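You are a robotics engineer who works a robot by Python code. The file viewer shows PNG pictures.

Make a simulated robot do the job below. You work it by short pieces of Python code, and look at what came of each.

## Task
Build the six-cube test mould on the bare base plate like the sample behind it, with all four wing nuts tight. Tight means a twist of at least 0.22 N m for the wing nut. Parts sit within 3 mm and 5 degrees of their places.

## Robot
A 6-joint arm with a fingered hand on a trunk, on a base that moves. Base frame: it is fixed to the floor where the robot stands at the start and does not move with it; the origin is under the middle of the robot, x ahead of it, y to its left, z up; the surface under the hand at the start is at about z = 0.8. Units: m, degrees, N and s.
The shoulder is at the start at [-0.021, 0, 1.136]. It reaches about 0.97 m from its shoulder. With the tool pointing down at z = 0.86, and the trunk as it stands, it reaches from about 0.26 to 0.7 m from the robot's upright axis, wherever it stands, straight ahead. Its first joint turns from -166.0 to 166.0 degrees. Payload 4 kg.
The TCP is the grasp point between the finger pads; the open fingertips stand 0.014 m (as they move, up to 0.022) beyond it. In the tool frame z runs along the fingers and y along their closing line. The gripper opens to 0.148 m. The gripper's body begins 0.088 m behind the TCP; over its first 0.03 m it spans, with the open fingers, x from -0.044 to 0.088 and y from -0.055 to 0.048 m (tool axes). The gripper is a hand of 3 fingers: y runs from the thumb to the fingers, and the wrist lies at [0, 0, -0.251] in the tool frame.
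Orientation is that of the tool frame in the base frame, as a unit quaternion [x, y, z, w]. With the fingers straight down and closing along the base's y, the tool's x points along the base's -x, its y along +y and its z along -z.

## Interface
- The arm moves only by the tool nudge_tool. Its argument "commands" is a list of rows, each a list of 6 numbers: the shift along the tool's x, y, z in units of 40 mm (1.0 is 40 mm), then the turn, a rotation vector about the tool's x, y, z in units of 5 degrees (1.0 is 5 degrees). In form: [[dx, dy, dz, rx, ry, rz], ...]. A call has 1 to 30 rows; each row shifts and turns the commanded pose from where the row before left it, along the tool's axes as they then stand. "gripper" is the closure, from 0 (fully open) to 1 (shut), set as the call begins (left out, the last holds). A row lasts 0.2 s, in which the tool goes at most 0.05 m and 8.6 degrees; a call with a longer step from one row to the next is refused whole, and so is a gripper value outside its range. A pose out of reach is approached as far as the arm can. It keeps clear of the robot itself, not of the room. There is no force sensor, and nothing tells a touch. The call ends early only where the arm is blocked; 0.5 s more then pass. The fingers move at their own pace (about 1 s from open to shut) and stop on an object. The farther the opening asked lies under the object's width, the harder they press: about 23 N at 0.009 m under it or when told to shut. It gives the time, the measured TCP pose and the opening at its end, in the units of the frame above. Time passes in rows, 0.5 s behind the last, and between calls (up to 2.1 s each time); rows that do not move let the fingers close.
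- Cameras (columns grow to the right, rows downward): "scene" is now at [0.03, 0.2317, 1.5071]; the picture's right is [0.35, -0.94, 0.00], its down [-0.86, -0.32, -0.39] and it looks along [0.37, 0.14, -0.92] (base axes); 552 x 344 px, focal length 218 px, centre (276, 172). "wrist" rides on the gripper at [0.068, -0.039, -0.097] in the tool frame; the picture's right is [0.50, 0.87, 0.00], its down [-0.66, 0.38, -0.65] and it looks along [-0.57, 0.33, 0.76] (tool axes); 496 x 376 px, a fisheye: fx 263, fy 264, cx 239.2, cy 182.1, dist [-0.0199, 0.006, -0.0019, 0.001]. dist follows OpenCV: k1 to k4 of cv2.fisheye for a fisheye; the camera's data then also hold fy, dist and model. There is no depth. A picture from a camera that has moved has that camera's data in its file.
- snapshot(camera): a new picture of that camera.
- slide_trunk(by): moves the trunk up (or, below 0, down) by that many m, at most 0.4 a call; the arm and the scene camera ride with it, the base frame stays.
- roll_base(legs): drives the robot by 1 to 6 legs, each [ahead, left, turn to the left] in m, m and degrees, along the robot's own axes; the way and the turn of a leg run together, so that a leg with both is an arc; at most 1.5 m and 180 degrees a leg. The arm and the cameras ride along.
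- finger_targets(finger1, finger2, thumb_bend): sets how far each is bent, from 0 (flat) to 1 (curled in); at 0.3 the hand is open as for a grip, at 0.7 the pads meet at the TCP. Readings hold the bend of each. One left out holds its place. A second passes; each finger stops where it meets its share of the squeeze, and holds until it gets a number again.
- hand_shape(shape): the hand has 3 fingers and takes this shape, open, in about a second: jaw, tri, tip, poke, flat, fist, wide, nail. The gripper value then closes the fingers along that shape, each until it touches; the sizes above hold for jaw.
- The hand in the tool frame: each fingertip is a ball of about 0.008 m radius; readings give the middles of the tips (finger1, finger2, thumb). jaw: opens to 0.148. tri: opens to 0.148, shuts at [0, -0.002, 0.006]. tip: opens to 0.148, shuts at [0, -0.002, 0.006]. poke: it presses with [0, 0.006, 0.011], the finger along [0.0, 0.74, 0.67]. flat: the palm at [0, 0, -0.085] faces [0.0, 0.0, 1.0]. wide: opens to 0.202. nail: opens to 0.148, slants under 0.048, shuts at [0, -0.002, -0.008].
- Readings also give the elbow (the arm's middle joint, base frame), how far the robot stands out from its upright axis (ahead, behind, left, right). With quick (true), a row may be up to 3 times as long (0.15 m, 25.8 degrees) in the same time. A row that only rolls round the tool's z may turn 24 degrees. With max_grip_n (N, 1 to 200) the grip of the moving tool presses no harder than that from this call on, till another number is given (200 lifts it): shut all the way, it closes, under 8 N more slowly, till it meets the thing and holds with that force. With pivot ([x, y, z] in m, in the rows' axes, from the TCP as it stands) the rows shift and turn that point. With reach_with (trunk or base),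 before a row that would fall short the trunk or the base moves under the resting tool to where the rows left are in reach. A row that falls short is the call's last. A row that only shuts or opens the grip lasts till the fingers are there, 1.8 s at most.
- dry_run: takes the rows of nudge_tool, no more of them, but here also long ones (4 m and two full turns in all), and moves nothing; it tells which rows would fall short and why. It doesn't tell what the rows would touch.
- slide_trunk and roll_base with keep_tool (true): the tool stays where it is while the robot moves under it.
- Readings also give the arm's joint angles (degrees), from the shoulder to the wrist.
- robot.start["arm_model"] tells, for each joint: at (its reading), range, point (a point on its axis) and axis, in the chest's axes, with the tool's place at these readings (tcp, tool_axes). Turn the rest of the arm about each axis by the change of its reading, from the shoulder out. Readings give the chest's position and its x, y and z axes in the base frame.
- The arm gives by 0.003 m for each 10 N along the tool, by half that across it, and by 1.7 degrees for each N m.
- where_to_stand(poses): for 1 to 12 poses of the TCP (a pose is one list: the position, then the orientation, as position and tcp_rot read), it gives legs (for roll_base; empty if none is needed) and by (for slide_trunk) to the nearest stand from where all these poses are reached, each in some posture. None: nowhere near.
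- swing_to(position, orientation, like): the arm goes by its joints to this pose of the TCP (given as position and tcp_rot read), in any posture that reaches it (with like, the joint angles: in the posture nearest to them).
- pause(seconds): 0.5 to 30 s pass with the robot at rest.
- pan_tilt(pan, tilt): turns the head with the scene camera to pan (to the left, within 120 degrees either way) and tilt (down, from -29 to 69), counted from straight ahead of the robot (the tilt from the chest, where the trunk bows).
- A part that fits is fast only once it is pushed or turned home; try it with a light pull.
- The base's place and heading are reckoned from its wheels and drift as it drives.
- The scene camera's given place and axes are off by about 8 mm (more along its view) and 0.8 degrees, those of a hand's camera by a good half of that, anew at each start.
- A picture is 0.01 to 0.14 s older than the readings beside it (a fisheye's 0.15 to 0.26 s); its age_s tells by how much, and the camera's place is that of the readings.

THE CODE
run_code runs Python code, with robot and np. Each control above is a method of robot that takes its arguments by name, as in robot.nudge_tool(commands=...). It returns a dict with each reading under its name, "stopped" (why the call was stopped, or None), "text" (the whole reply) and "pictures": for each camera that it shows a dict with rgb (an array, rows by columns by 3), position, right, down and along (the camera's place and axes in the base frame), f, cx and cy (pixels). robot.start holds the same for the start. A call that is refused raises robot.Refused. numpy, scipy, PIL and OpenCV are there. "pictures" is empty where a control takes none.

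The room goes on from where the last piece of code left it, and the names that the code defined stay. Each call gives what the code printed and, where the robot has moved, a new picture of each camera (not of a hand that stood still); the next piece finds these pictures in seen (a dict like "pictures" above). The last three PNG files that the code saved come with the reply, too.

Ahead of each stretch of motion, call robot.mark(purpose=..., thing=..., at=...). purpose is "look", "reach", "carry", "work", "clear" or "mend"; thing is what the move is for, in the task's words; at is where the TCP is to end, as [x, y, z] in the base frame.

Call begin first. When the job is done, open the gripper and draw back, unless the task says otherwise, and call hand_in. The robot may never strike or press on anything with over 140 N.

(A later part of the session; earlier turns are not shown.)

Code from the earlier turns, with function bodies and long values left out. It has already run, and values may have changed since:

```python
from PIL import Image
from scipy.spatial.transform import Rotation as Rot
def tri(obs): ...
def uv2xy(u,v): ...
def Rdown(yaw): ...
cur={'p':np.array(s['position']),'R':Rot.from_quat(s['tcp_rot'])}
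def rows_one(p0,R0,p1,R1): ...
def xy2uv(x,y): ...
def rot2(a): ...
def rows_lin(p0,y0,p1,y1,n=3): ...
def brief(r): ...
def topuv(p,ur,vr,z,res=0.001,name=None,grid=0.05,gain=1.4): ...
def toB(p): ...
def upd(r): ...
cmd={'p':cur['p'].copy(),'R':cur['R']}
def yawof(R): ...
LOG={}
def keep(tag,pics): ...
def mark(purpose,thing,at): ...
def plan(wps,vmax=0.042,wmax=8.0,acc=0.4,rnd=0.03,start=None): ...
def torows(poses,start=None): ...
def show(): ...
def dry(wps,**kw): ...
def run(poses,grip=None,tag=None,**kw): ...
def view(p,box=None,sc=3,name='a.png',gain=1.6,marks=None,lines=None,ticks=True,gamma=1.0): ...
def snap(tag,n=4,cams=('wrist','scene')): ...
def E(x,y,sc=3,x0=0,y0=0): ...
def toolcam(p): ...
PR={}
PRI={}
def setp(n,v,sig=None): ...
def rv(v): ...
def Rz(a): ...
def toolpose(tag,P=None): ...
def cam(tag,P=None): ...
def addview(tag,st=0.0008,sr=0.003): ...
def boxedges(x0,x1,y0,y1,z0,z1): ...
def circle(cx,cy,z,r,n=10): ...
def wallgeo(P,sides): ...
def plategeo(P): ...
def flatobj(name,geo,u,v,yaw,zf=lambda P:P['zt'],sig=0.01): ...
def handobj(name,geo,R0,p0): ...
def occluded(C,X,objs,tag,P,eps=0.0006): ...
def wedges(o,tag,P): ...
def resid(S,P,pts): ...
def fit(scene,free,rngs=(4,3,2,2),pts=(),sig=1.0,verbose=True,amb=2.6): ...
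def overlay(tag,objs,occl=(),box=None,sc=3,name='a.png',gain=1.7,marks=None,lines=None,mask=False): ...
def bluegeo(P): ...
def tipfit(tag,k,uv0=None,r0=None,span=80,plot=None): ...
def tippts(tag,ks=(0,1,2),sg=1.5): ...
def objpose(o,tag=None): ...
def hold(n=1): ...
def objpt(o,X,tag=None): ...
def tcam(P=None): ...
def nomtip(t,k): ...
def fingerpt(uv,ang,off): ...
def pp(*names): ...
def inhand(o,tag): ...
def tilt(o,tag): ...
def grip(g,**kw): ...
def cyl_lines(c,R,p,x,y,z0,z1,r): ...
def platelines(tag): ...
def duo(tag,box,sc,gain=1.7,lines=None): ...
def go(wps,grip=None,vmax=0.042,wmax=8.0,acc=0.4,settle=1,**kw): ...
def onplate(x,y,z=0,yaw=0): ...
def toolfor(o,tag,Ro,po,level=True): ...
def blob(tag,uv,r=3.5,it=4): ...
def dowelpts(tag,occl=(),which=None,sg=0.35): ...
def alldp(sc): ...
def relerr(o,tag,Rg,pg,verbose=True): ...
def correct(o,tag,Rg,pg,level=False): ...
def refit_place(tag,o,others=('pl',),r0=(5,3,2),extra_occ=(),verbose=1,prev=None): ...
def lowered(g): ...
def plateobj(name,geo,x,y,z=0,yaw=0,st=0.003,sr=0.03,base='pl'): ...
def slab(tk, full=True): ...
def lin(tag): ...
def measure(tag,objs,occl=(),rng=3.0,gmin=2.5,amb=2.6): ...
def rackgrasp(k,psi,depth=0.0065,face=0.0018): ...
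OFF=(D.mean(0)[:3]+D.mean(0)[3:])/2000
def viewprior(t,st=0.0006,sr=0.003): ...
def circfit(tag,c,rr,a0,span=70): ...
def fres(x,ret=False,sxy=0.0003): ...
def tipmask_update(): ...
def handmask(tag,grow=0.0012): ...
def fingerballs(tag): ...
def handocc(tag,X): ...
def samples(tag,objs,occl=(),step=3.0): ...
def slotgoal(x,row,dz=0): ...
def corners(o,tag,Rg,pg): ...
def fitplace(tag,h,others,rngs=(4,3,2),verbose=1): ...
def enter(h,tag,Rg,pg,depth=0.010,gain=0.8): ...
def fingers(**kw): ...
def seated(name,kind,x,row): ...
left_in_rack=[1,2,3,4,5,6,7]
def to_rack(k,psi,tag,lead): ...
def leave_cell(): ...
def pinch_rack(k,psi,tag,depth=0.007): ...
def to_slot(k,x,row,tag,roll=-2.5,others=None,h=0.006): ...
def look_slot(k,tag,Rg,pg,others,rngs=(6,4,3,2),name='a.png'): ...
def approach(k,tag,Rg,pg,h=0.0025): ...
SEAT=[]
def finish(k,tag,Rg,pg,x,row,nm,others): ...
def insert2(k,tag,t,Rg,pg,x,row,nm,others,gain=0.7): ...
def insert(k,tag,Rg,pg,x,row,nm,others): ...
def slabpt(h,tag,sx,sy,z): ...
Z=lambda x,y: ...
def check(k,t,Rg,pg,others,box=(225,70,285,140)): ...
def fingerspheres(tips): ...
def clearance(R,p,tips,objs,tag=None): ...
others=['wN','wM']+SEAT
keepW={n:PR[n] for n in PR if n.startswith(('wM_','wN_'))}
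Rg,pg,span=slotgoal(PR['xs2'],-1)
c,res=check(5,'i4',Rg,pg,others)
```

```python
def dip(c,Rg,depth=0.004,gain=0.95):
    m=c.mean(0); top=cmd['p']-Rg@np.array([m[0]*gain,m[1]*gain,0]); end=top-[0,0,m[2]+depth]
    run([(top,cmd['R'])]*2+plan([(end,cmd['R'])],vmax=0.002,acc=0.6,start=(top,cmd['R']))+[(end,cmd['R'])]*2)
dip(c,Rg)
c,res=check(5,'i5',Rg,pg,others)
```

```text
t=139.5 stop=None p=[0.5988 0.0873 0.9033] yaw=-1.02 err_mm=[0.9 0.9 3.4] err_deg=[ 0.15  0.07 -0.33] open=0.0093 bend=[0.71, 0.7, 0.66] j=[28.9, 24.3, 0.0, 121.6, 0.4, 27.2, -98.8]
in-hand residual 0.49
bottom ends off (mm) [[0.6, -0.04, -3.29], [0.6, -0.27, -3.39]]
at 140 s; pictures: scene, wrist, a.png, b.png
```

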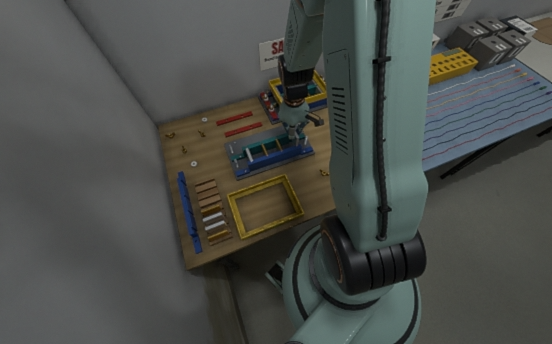

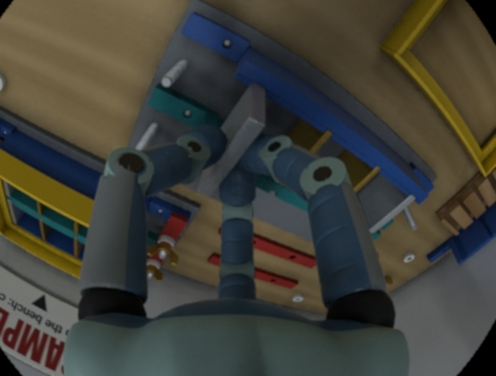

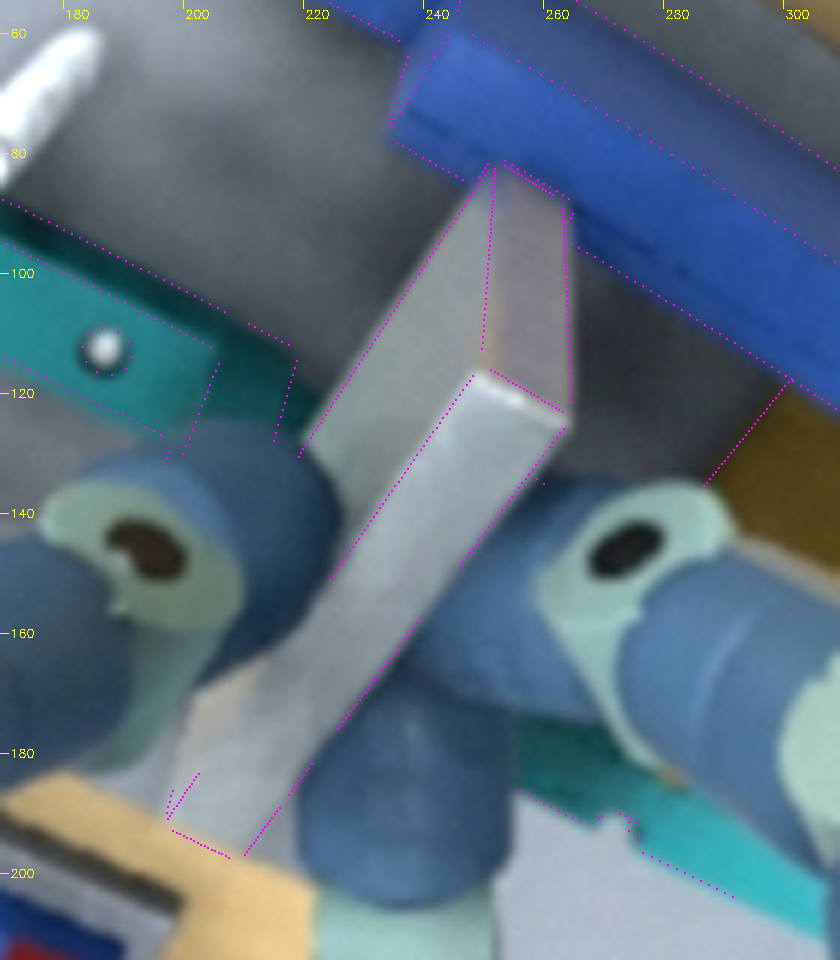

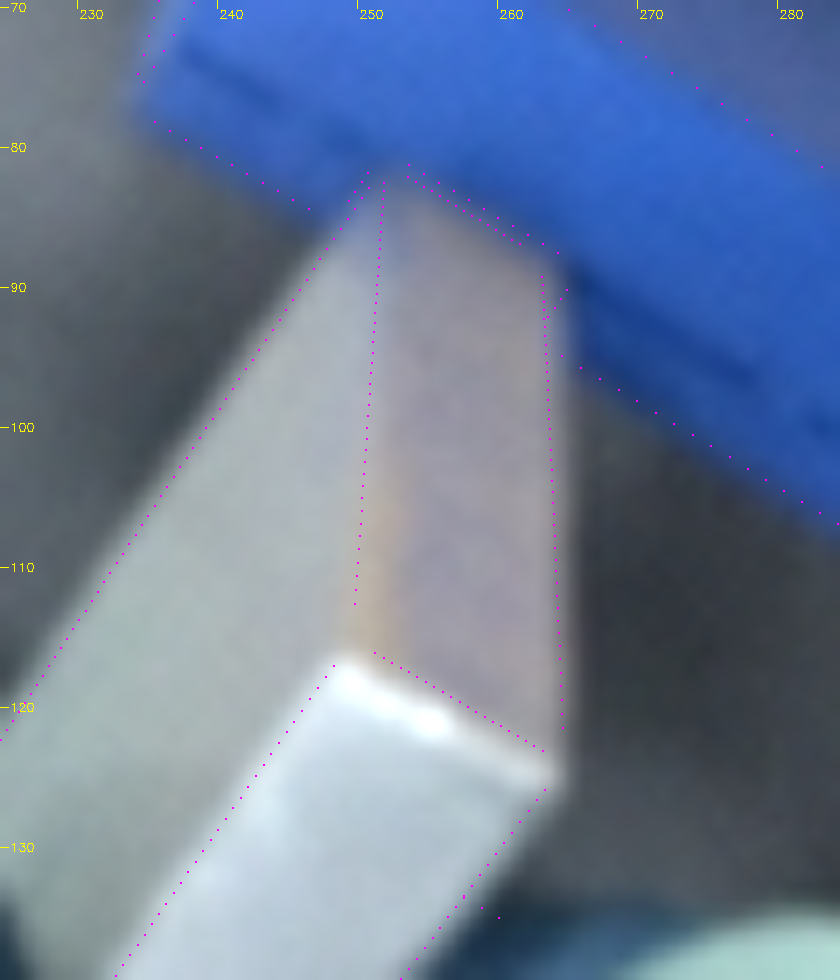

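```python
keepH={n:PR[n] for n in PR if n.startswith('h5_')}
for t in('i3','i4','i5'):
    fit({t:(['h5'],others)},['h5_'],rngs=(2,1.5),verbose=True); corners('h5',t,Rg,pg); PR.update(keepH)
a=view(LOG['i4']['wrist'],box=(185,70,285,210),sc=6,gain=2.5,name=None); b=view(LOG['i5']['wrist'],box=(185,70,285,210),sc=6,gain=2.5,name=None)
Image.fromarray(np.hstack([a,b])).save('a.png')
```

```text
i3/h5 n=176 mad=0.17; 
h5_tx=0.25(0.27), h5_ty=-6.15(0.21), h5_tz=-1.94(0.54), h5_rx=-3.59(0.18), h5_ry=0.58(0.32), h5_rz=0.75(0.28)
bottom ends off (mm) [[-0.26, 0.49, 13.75], [-0.27, -0.37, 13.29]]
i4/h5 n=172 mad=0.16; 
h5_tx=0.19(0.33), h5_ty=-6.26(0.26), h5_tz=-1.89(0.69), h5_rx=-3.50(0.19), h5_ry=0.81(0.41), h5_rz=1.35(0.33)
bottom ends off (mm) [[-1.49, 1.46, 1.88], [-1.5, 0.66, 1.58]]
i5/h5 n=169 mad=0.14; 
h5_tx=0.31(0.35), h5_ty=-6.40(0.27), h5_tz=-2.15(0.72), h5_rx=-3.52(0.19), h5_ry=2.12(0.48), h5_rz=0.96(0.34)
bottom ends off (mm) [[-0.78, -0.21, -2.31], [-0.8, -0.69, -3.9]]
at 140 s; pictures: a.png
```

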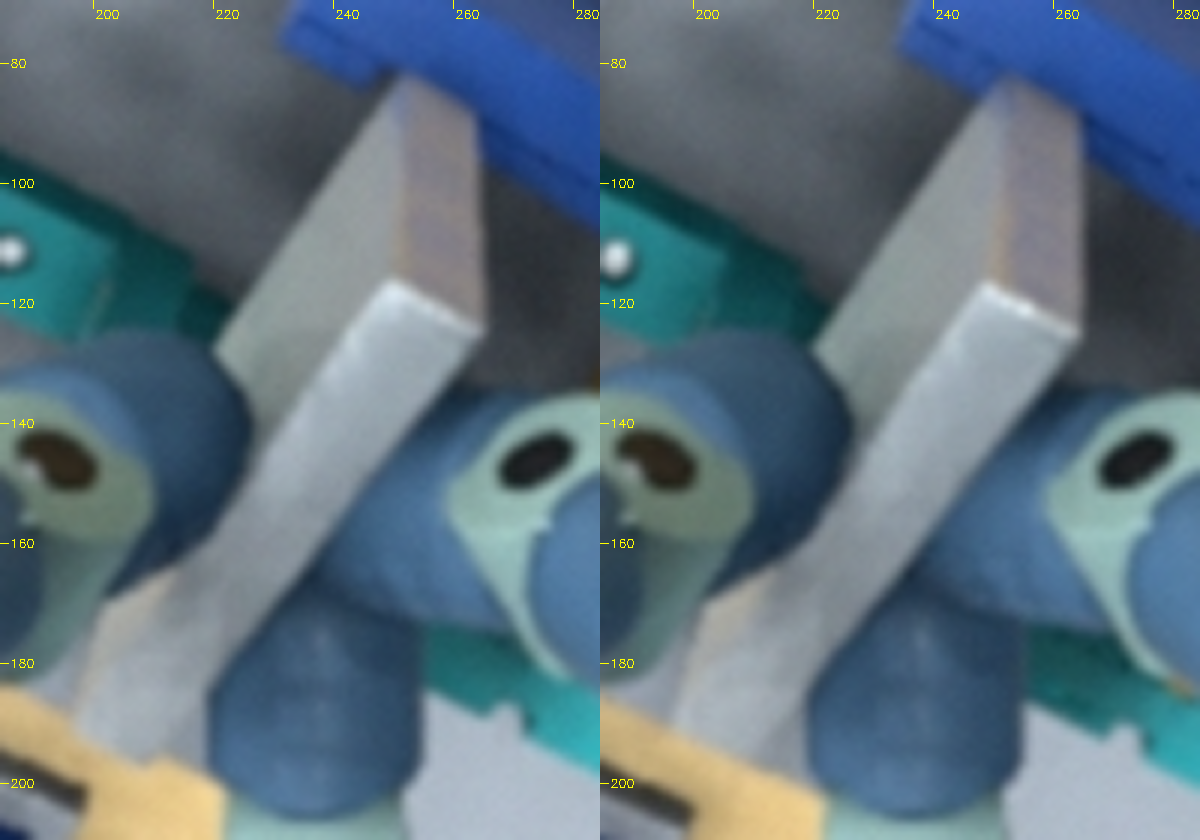

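```python
PR['h5_ry']=np.radians(1.4)
top=cmd['p']+Rg@np.array([-0.0007,0.0002,0]); end=top-[0,0,0.012]
run([(top,cmd['R'])]+plan([(end,cmd['R'])],vmax=0.004,acc=0.5,start=(top,cmd['R']))+[(end,cmd['R'])]*2)
t='i6'; snap(t); addview(t,0.002,0.004); look_slot(5,t,Rg,pg,others,rngs=(4,3,2))
```

```text
t=141.0 stop=None p=[0.5971 0.087  0.89  ] yaw=-0.90 err_mm=[-0.1  0.4  2.1] err_deg=[ 0.15  0.07 -0.21] open=0.0091 bend=[0.71, 0.7, 0.66] j=[28.9, 25.7, 0.0, 122.1, 0.4, 25.2, -98.8]
i6/h5 n=151 mad=0.14; 
h5_tx=0.39(0.43), h5_ty=-6.39(0.33), h5_tz=-2.05(0.91), h5_rx=-3.43(0.22), h5_ry=0.19(0.71), h5_rz=0.91(0.37)
off goal (mm) [-1.42 -0.54 34.17] yaw,pitch,roll [-0.38 -0.35 -0.06] | in hand [ 0.4 -6.4 -2. ]
bottom ends off (mm) [[-1.12, -0.41, -15.7], [-1.12, -0.78, -15.35]]
at 141 s; pictures: scene, wrist, a.png
```

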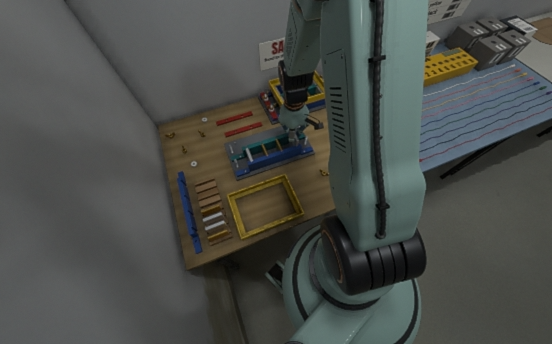

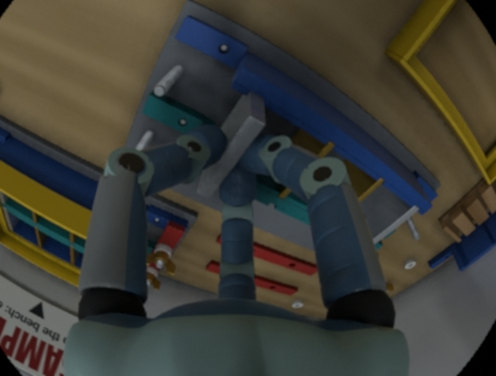

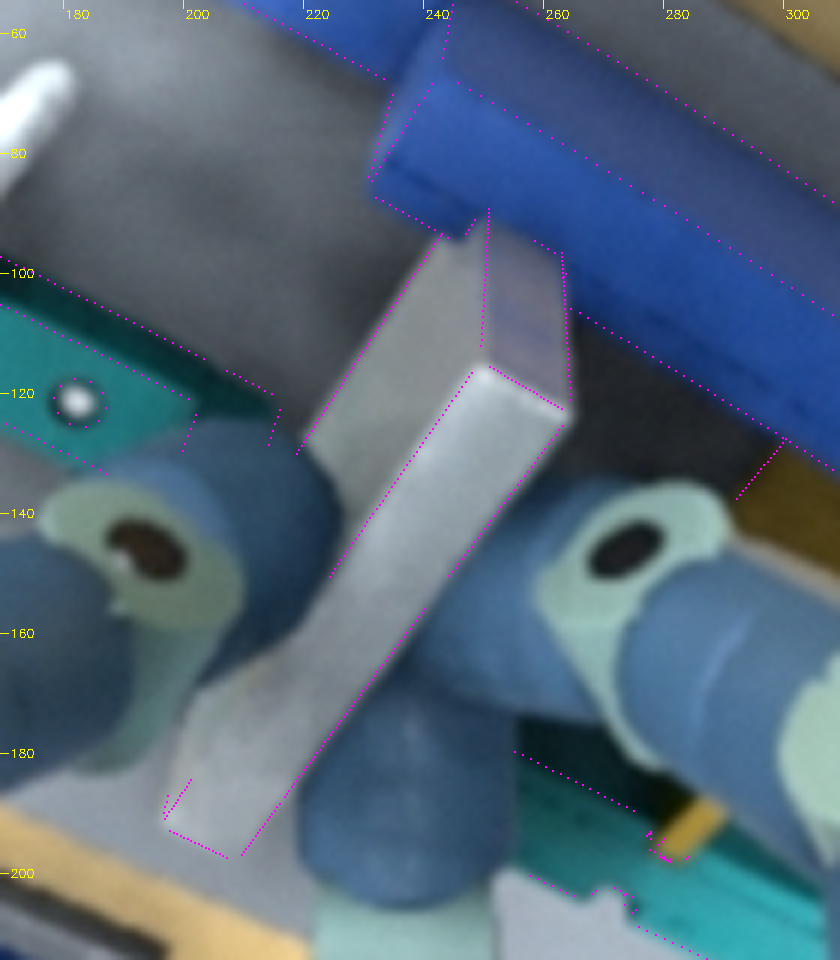

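```python
finish(5,'i6',Rg,pg,PR['xs2'],-1,'sN3',others)
```

```text
t=142.5 stop=None p=[0.5979 0.0866 0.8594] yaw=-0.91 err_mm=[ 0.1 -0.4  3.9] err_deg=[ 0.01 -0.14 -0.21] open=0.0091 bend=[0.71, 0.7, 0.66] j=[28.6, 30.1, 0.0, 122.0, 0.7, 20.9, -98.8]
t=143.5 stop=None p=[0.5965 0.0879 0.8588] yaw=-1.02 err_mm=[-1.4  1.   3.3] err_deg=[ 0.25 -0.06 -0.32] open=0.0130 bend=[0.71, 0.7, 0.61] j=[28.6, 30.1, 0.0, 121.9, 1.0, 20.9, -98.9]
[[0.0054, 0.0033, 0.0053], [-0.0085, 0.0036, 0.0042], [0.0002, -0.0236, 0.0063]]
i6r/sN3 n=159 mad=0.15; 
sN3_tx=-0.69(0.49), sN3_rx=-0.11(0.23), sN3_ty=-0.46(0.22), sN3_ry=0.07(0.61), sN3_tz=1.82(0.82), sN3_rz=0.18(0.23)
at 143 s; pictures: scene, wrist, b.png
```

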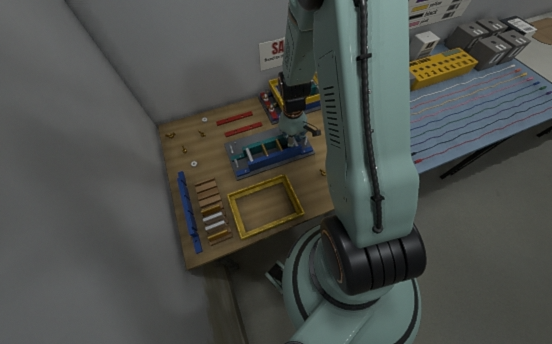

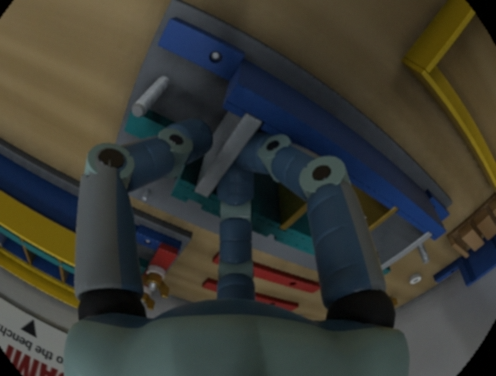

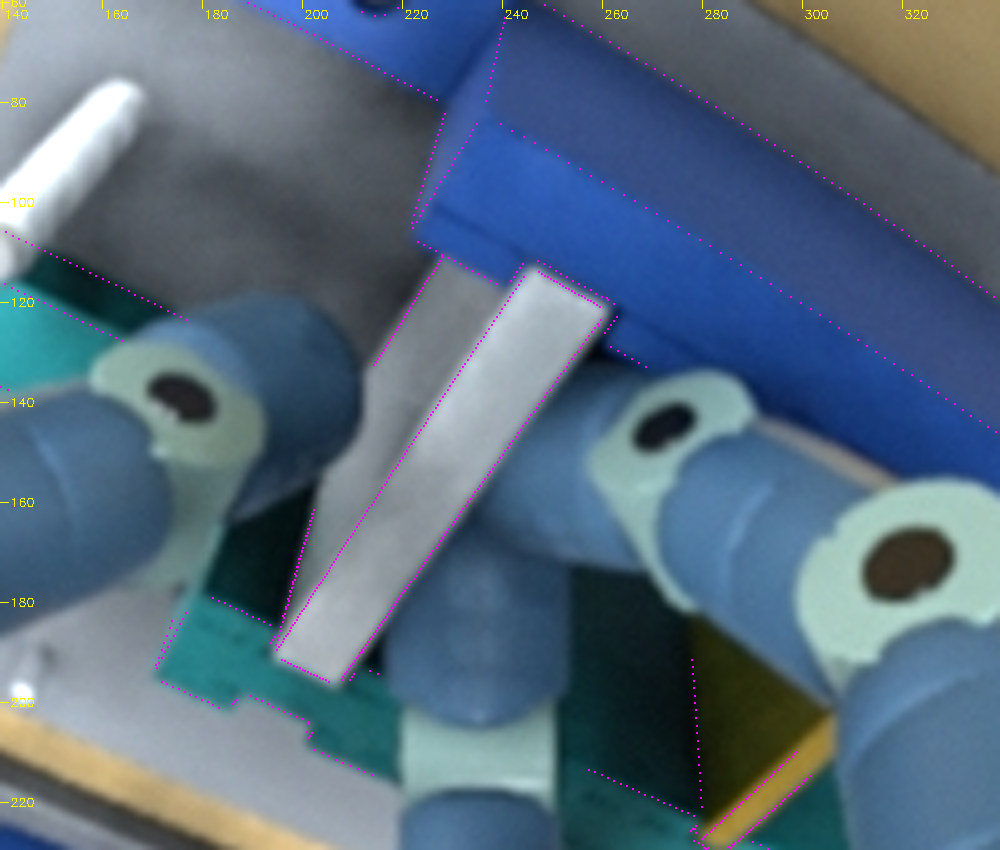

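```python
pp('hb1_','ht_','bL_')
sc_=LOG['i2']['scene']; R,p=toolpose('i2')
def ring(R,p,z,r): 
    a=np.linspace(0,2*np.pi,33); return p+np.stack([r*np.cos(a),r*np.sin(a),0*a+z],1)@R.T
view(sc_,box=(110,80,250,240),sc=6,gain=2.2,lines=[ring(R,p,-0.1,0.048),ring(R,p,-0.18,0.048),ring(R,p,-0.251,0.06)],name='a.png')
sc_=LOG['i6r']['scene']; R,p=toolpose('i6r')
view(sc_,box=(240,0,360,170),sc=6,gain=2.2,lines=[ring(R,p,-0.1,0.048),ring(R,p,-0.18,0.048),ring(R,p,-0.251,0.06)],name='b.png')
```

```text
hb1_tx=-0.04, hb1_rx=-0.12, hb1_ty=-6.55, hb1_ry=-0.63, hb1_tz=45.57, hb1_rz=7.31, ht_tx=-0.66, ht_rx=0.04, ht_ty=-7.32, ht_ry=0.30, ht_tz=35.00, ht_rz=0.54, bL_u=511.39, bL_v=495.39, bL_a=179.61
at 143 s; pictures: a.png, b.png
```

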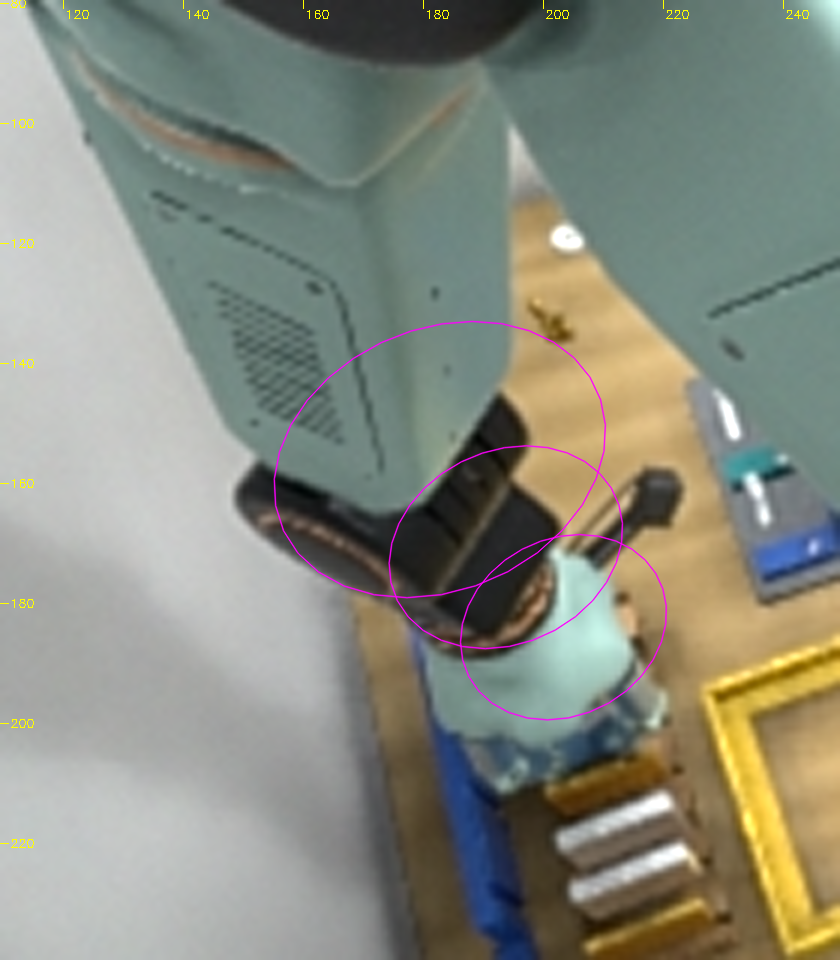

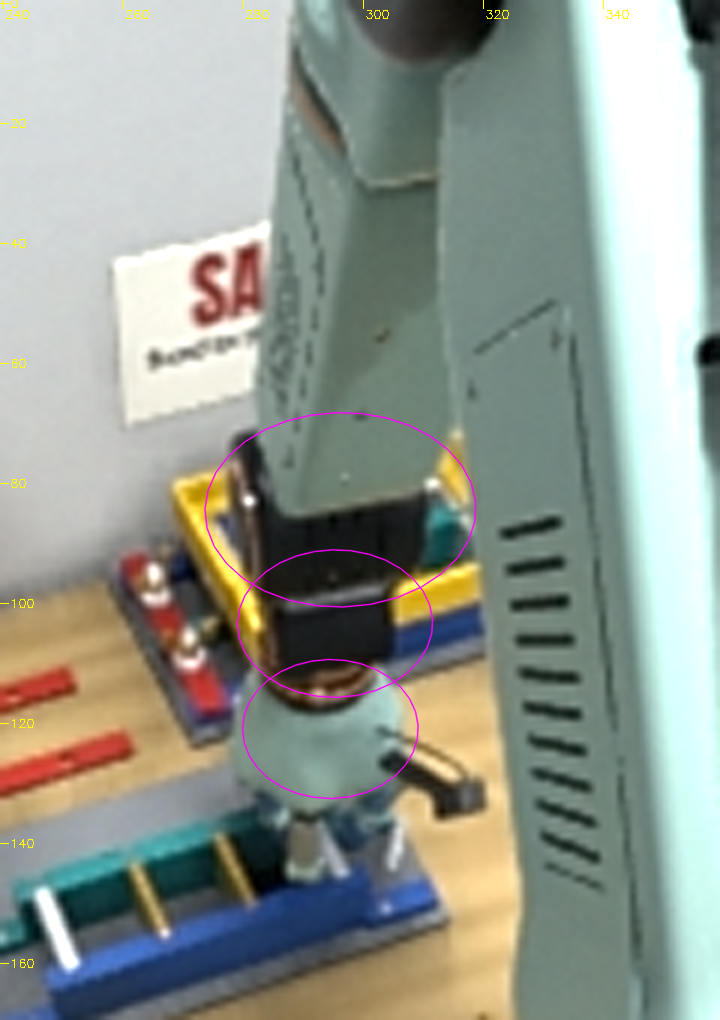

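```python
Rw,pw=objpose('bL')
Rt=Rot.from_euler('x',7,degrees=True)*Rdown(-0.4)
ctr=pw+Rw@np.array([0,0.001,PR['H']-0.020]); g=ctr-Rt.apply([0,-0.005,0.006]); print(g)
def tipsfor(gv):
    r=0.0065+ (1-gv)*0.148/2*1.02
    return [[r*np.cos(np.radians(30)),r*0.5,0.006],[-r*np.cos(np.radians(30)),r*0.5,0.006],[0,-r-0.0005,0.006]]
print(tipsfor(0.81))
for gv in (0.69,0.72,0.75): print(gv,clearance(Rt.as_matrix(),g,tipsfor(gv),['bL','r4']))
# rack height from two views
view(LOG['i1']['wrist'],box=(90,0,250,140),sc=6,gain=2.2,name='a.png'); view(LOG['i2']['wrist'],box=(80,0,240,150),sc=6,gain=2.2,name='b.png')
print(dry(leave_cell()+[(g+[0,-0.03,0.07],Rt),(g+[0,0,0.045],Rt),(g,Rt)]))
```

```text
[0.5114 0.4986 0.8367]
[[np.float64(0.018049008645352242), 0.010420599999999999, 0.006], [np.float64(-0.018049008645352242), 0.010420599999999999, 0.006], [0, -0.021341199999999998, 0.006]]
0.69 {('bL', 0): np.float64(4.5), ('bL', 1): np.float64(4.5), ('bL', 2): np.float64(9.8), ('r4', 0): np.float64(55.9), ('r4', 1): np.float64(85.1), ('r4', 2): np.float64(33.4)}
0.72 {('bL', 0): np.float64(3.4), ('bL', 1): np.float64(3.4), ('bL', 2): np.float64(7.5), ('r4', 0): np.float64(55.2), ('r4', 1): np.float64(82.9), ('r4', 2): np.float64(33.5)}
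0.75 {('bL', 0): np.float64(2.2), ('bL', 1): np.float64(2.2), ('bL', 2): np.float64(5.3), ('r4', 0): np.float64(54.6), ('r4', 1): np.float64(80.7), ('r4', 2): np.float64(33.5)}
every row is in reach
fingertips at the last pose, as now bent (base frame): [[0.393, 0.595, 0.834], [0.406, 0.597, 0.835], [0.403, 0.57, 0.83]]
at 143 s; pictures: scene, wrist, a.png, b.png
```

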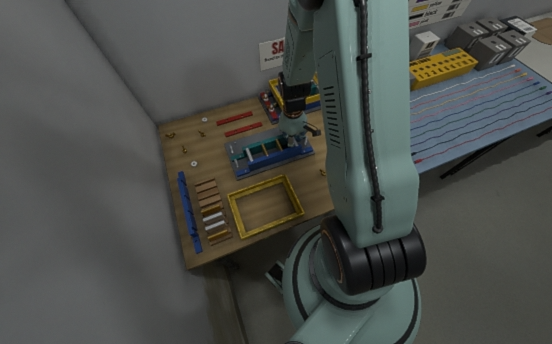

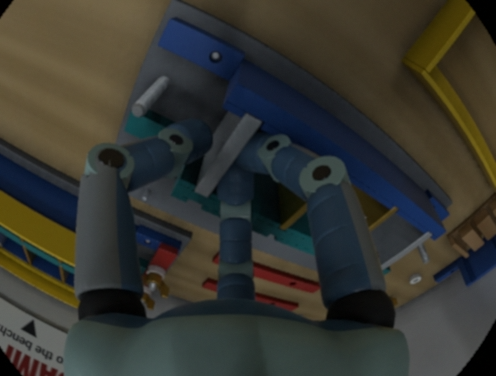

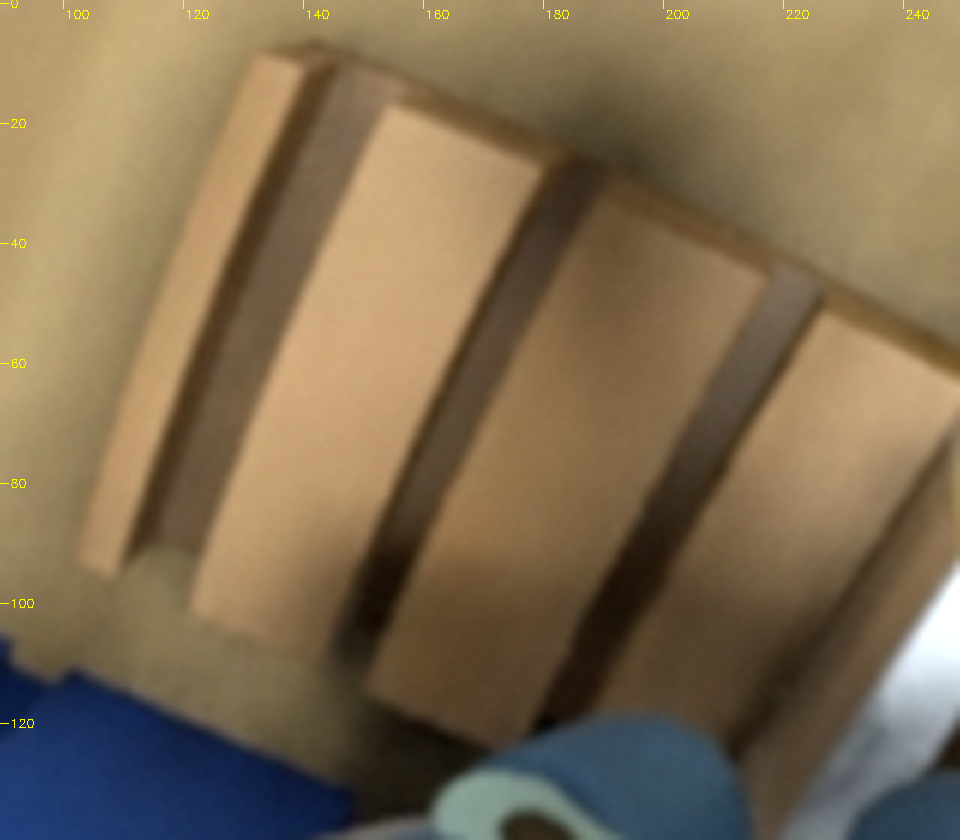

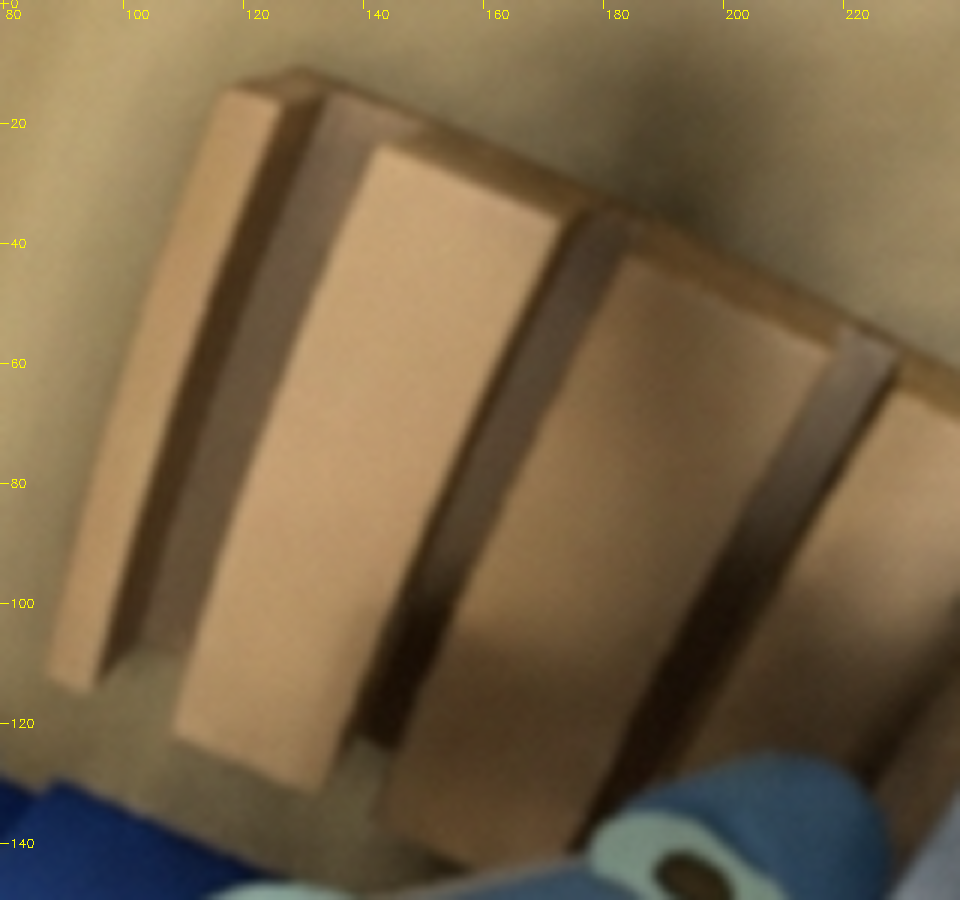

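```python
for a,b in [((385,103),(375,143)),((188,612),(171,737)),((78,565),(46,680))]:
    print(tri([(cam('i1'),E(*a,6,90,0)),(cam('i2'),E(*b,6,80,0))]))
gW,RtW=g.copy(),Rt
mark('clear','grey end plate',cmd['p']+[0,0,0.035])
go(leave_cell(),vmax=0.02,acc=0.5,settle=0)
mark('reach','blue side wall',gW)
p0=cmd['p'].copy()
go([(p0+[-0.003,0.02,0.012],cmd['R']),(gW+[0.004,-0.04,0.062],RtW),(gW-OFF+[0,-0.004,0.042],RtW)],grip=0.68,acc=0.3,settle=2,max_grip_n=200)
snap('j1'); addview('j1',0.002,0.004); print(cur['r']['fingertips'])
objs=['r%d'%i for i in left_in_rack]
fit({'j1':(objs+['bL'],[])},['j1_'],rngs=(5,3,2),verbose=1)
overlay('j1',objs+['bL'],name='a.png',box=(20,20,470,300),sc=2.6,gain=2.2)
```

```text
(array([0.5723, 0.3906, 0.8143]), [array([-0.038 , -0.0708]), array([0.0462, 0.0833])])
(array([0.5698, 0.4566, 0.8233]), [array([0.094 , 0.0634]), array([-0.1085, -0.0706])])
(array([0.5869, 0.4578, 0.8213]), [array([-0.0699, -0.0639]), array([0.081 , 0.0711])])
t=144.6 stop=None p=[0.597  0.0874 0.8929] yaw=-0.45 err_mm=[-0.9 -2.   2.5] err_deg=[ 0.02 -0.01  0.24] open=0.0078 bend=[0.72, 0.7, 0.62] j=[28.5, 25.3, 0.0, 122.1, 0.3, 25.5, -98.7]
t=147.6 stop=None p=[0.5105 0.496  0.882 ] yaw=-0.29 err_mm=[0.1 1.2 3.6] err_deg=[-0.21 -0.15  0.09] open=0.0480 bend=[0.57, 0.57, 0.57] j=[-23.4, 29.2, 0.0, 116.9, 5.8, 23.0, -52.5]
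[[0.0261, 0.0154, 0.0064], [-0.028, 0.0159, 0.0056], [-0.0001, -0.0326, 0.0051]]
j1/r4 n=59 mad=0.41; j1/bL n=330 mad=0.17;
at 148 s; pictures: scene, wrist, a.png
```

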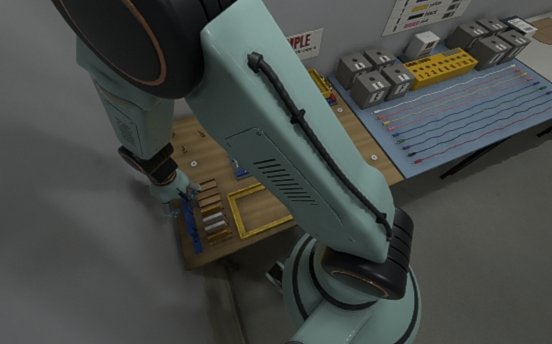

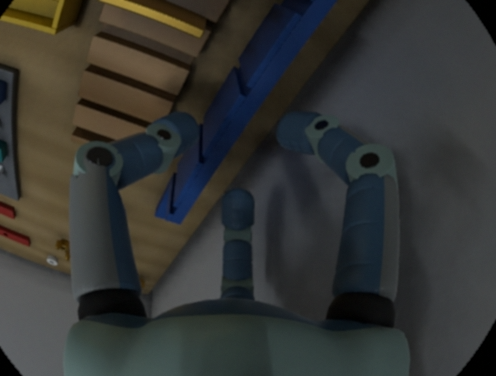

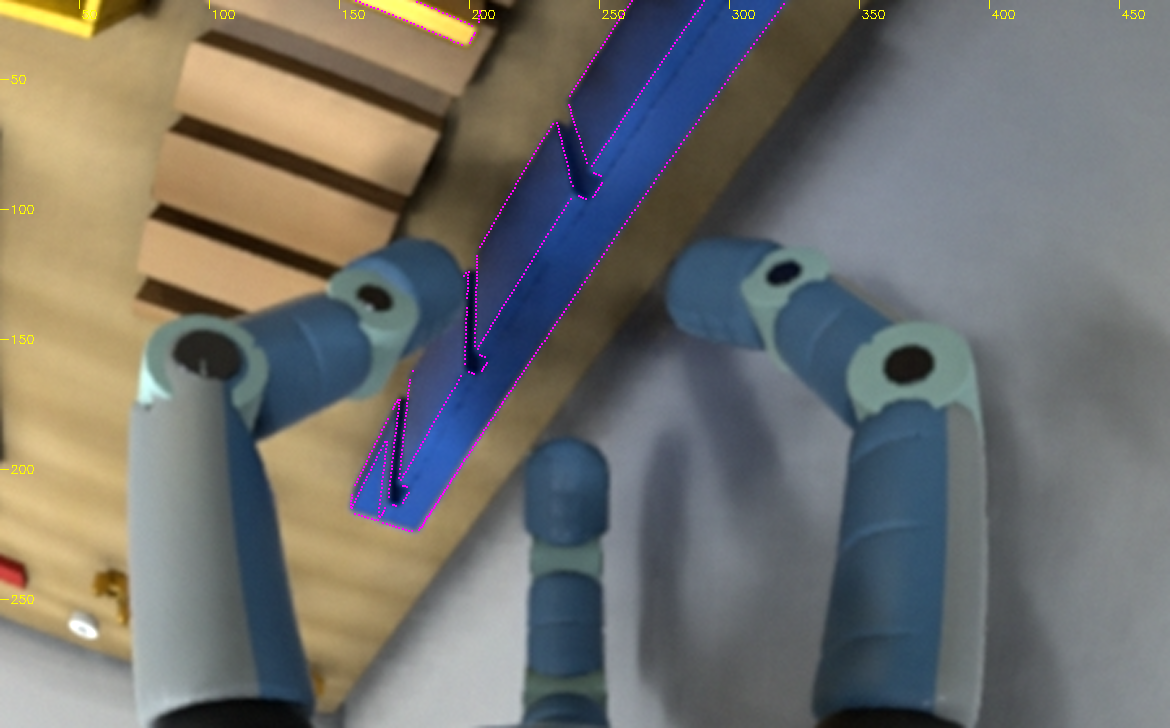

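```python
R,p=toolpose('j1'); off=p-cmd['p']; print(off*1000, np.degrees((Rot.from_matrix(R)*cmd['R'].inv()).as_rotvec()))
off=np.array([0.5*(off[0]+0.0003),0.5*(off[1]+0.0006),0.0025])
gc=gW-off
go([(gc+[0,0,0.03],RtW),(gc,RtW)],vmax=0.012,acc=0.4,settle=2)
snap('j2'); addview('j2',0.002,0.004)
fit({'j2':(objs+['bL'],[])},['j2_'],rngs=(5,3,2),verbose=1)
print(inhand('bL','j2')[1]*1000, Rot.from_matrix(inhand('bL','j2')[0]).as_euler('ZYX',degrees=True), toolpose('j2')[1],gW)
overlay('j2',objs+['bL'],name='a.png',box=(20,0,470,300),sc=2.6,gain=2.2)
```

```text
[1.0414 1.7223 1.9677] [-0.3036  0.1151  0.139 ]
t=149.3 stop=None p=[0.5112 0.497  0.8363] yaw=-0.30 err_mm=[ 0.5 -0.5  2.1] err_deg=[-0.2  -0.04  0.1 ] open=0.0480 bend=[0.57, 0.57, 0.57] j=[-23.1, 35.2, 0.0, 116.1, 7.7, 17.7, -54.8]
j2/r4 n=115 mad=0.56; j2/bL n=456 mad=0.13; 
[ 0.8373 -6.4016 35.906 ] [   0.1437   -0.0502 -173.1147] [0.5123 0.4974 0.8364] [0.5114 0.4986 0.8367]
at 149 s; pictures: scene, wrist, a.png
```

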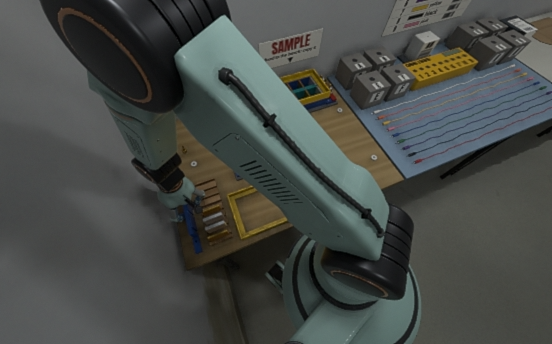

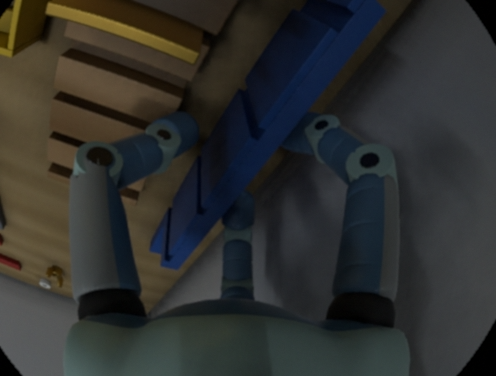

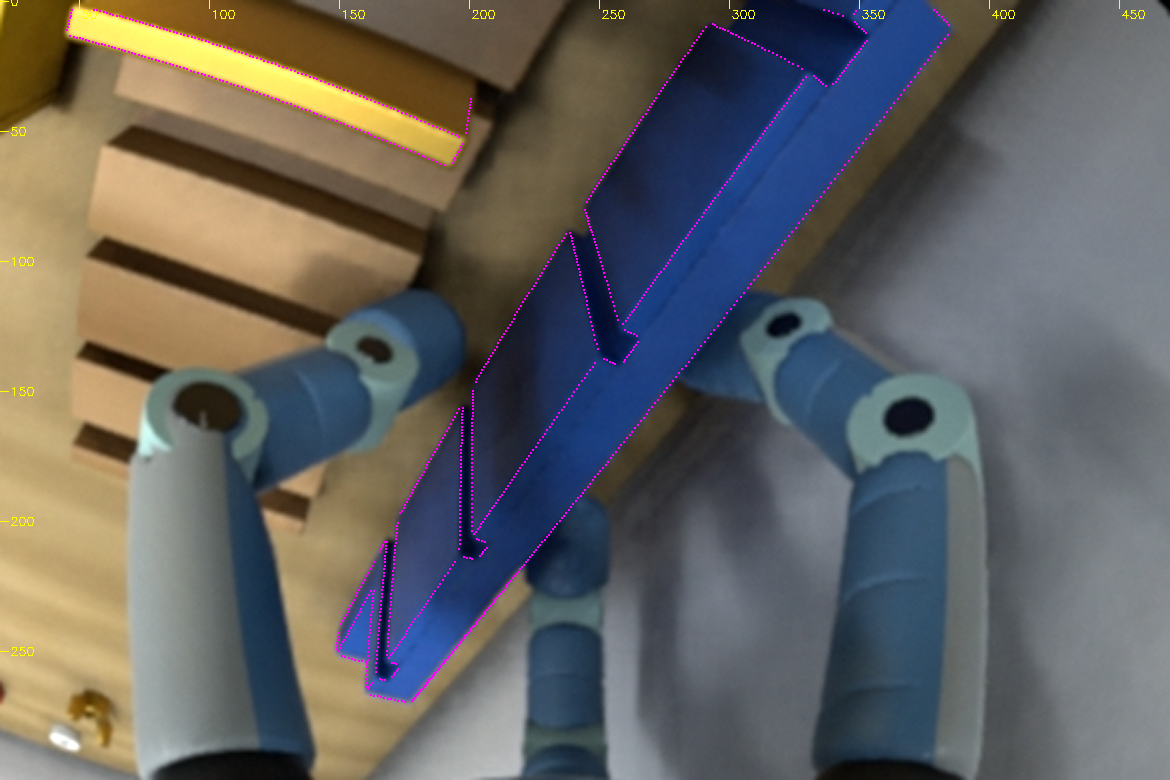

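```python
q=cmd['p']+np.array([-0.0006,0.0013,-0.0005])
run([(q,RtW)]*11,grip=0.93,max_grip_n=200); print(cur['r']['fingertips'])
snap('j3'); addview('j3',0.002,0.004)
fit({'j3':(objs,['bL'])},['j3_'],rngs=(4,3,2),verbose=1)
Rr,pr=inhand('bL','j2'); handobj('hb2','blue',Rr,pr+np.array([-0.0006,-0.0013,-0.0005]))
fit({'j3':(['hb2'],objs)},['hb2_'],rngs=(8,6,4,3,2),verbose=True); tilt('hb2','j3')
overlay('j3',objs+['hb2'],name='a.png',box=(20,0,470,300),sc=2.6,gain=2.2)
```

```text
t=151.6 stop=None p=[0.5088 0.4987 0.8354] yaw=-0.30 err_mm=[-1.3 -0.1  1.7] err_deg=[-0.2  -0.04  0.1 ] open=0.0174 bend=[0.71, 0.71, 0.65] j=[-23.4, 35.4, 0.0, 116.1, 7.2, 17.7, -54.0]
[[0.0056, 0.0082, 0.002], [-0.0055, 0.0083, 0.0019], [-0.0008, -0.0164, 0.0062]]
j3/r4 n=104 mad=0.24; 
j3/hb2 n=391 mad=0.14; 
hb2_tx=-0.67(0.13), hb2_rx=-1.57(0.15), hb2_ty=-6.81(0.10), hb2_ry=0.03(0.14), hb2_tz=34.15(0.19), hb2_rz=-0.03(0.06)
hb2 world p [510.1 497.5 804.7] yaw,pitch,roll [179.5   -0.04  -1.37] in hand [-0.7 -6.8 34.2]
at 152 s; pictures: scene, wrist, a.png
```

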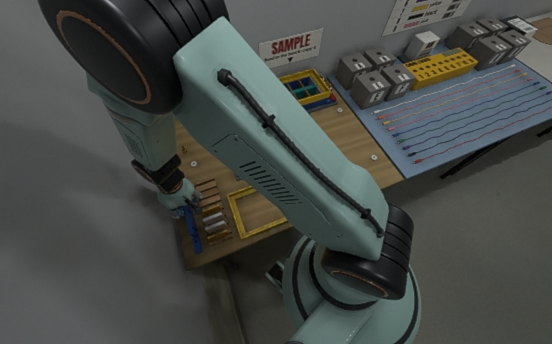

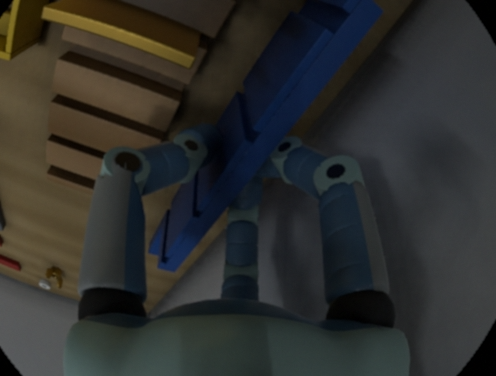

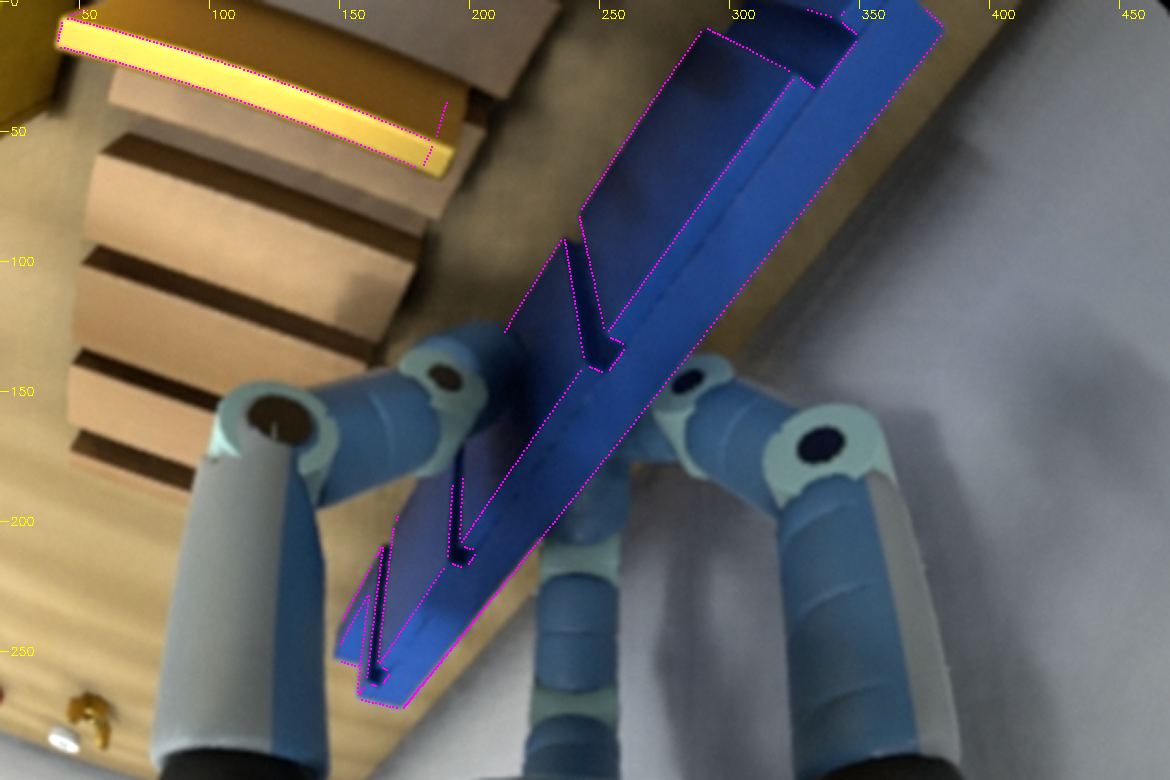

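```python
for t in ['g1i','g1j','p1','p3','t2','t3','t4','t5']: print(t,LOG[t]['r']['fingertips'],LOG[t]['r']['bend'])
RgF,pgF=onplate(0,PR['dy']+PR['byh'],0,yaw=180); print(pgF,PR['byh'],PR['dy'])
mark('carry','blue side wall',pgF+[0,0,0.036])
go([(cmd['p']+[0,-0.002,0.017],RtW)],vmax=0.006,acc=0.3,settle=2); print(cur['r']['fingertips'])
snap('j4'); addview('j4',0.001,0.003)
for k in 'xyz': PRI['hb2_t'+k]=(PR['hb2_t'+k],0.006); PRI['hb2_r'+k]=(PR['hb2_r'+k],0.12)
fit({'j4':(['hb2'],objs)},['hb2_'],rngs=(10,8,6,4,3,2),verbose=True); tilt('hb2','j4')
overlay('j4',objs+['hb2'],name='a.png',box=(20,0,470,300),sc=2.6,gain=2.2)
```

```text
g1i [[0.0085, 0.0064, 0.0018], [-0.002, 0.0059, 0.0034], [-0.0002, -0.0176, 0.0058]] [0.7, 0.71, 0.64]
g1j [[0.0072, 0.0065, 0.0014], [-0.0026, 0.006, 0.0055], [-0.0002, -0.0176, 0.0058]] [0.71, 0.71, 0.65]
p1 [[0.0045, 0.0077, 0.0019], [-0.0045, 0.0047, 0.0056], [-0.0002, -0.0176, 0.0058]] [0.72, 0.7, 0.64]
p3 [[0.0043, 0.0072, 0.0011], [-0.0045, 0.0047, 0.0056], [-0.0002, -0.0176, 0.0058]] [0.72, 0.7, 0.64]
t2 [[0.0074, 0.0054, 0.002], [-0.0071, 0.0047, 0.0023], [-0.0004, -0.0213, 0.0048]] [0.71, 0.71, 0.62]
t3 [[0.0074, 0.0054, 0.002], [-0.0071, 0.0047, 0.0023], [0.0002, -0.0196, 0.0057]] [0.71, 0.71, 0.62]
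t4 [[0.0074, 0.0054, 0.002], [-0.0066, 0.0056, 0.0017], [0.0002, -0.0196, 0.0057]] [0.71, 0.71, 0.62]
t5 [[0.0071, 0.0051, 0.002], [-0.007, 0.0049, 0.002], [-0.0007, -0.0207, 0.0052]] [0.71, 0.71, 0.62]
[0.6978 0.1629 0.8097] -0.0007933565360777498 0.06691945248111726
t=153.3 stop=None p=[0.5111 0.4965 0.8529] yaw=-0.30 err_mm=[ 1.  -0.3  2.2] err_deg=[-0.09 -0.05  0.1 ] open=0.0168 bend=[0.71, 0.71, 0.65] j=[-23.2, 33.0, 0.0, 116.7, 7.2, 19.3, -54.2]
[[0.0055, 0.0062, 0.0025], [-0.0062, 0.0077, 0.0016], [0.0, -0.0184, 0.0058]]
j4/hb2 n=405 mad=0.15; 
hb2_tx=-0.12(0.15), hb2_rx=-7.20(0.15), hb2_ty=-4.25(0.11), hb2_ry=1.36(0.15), hb2_tz=35.27(0.21), hb2_rz=0.37(0.06)
hb2 world p [510.4 498.2 816.2] yaw,pitch,roll [179.52  -1.43  -7.24] in hand [-0.1 -4.2 35.3]
at 153 s; pictures: scene, wrist, a.png
```

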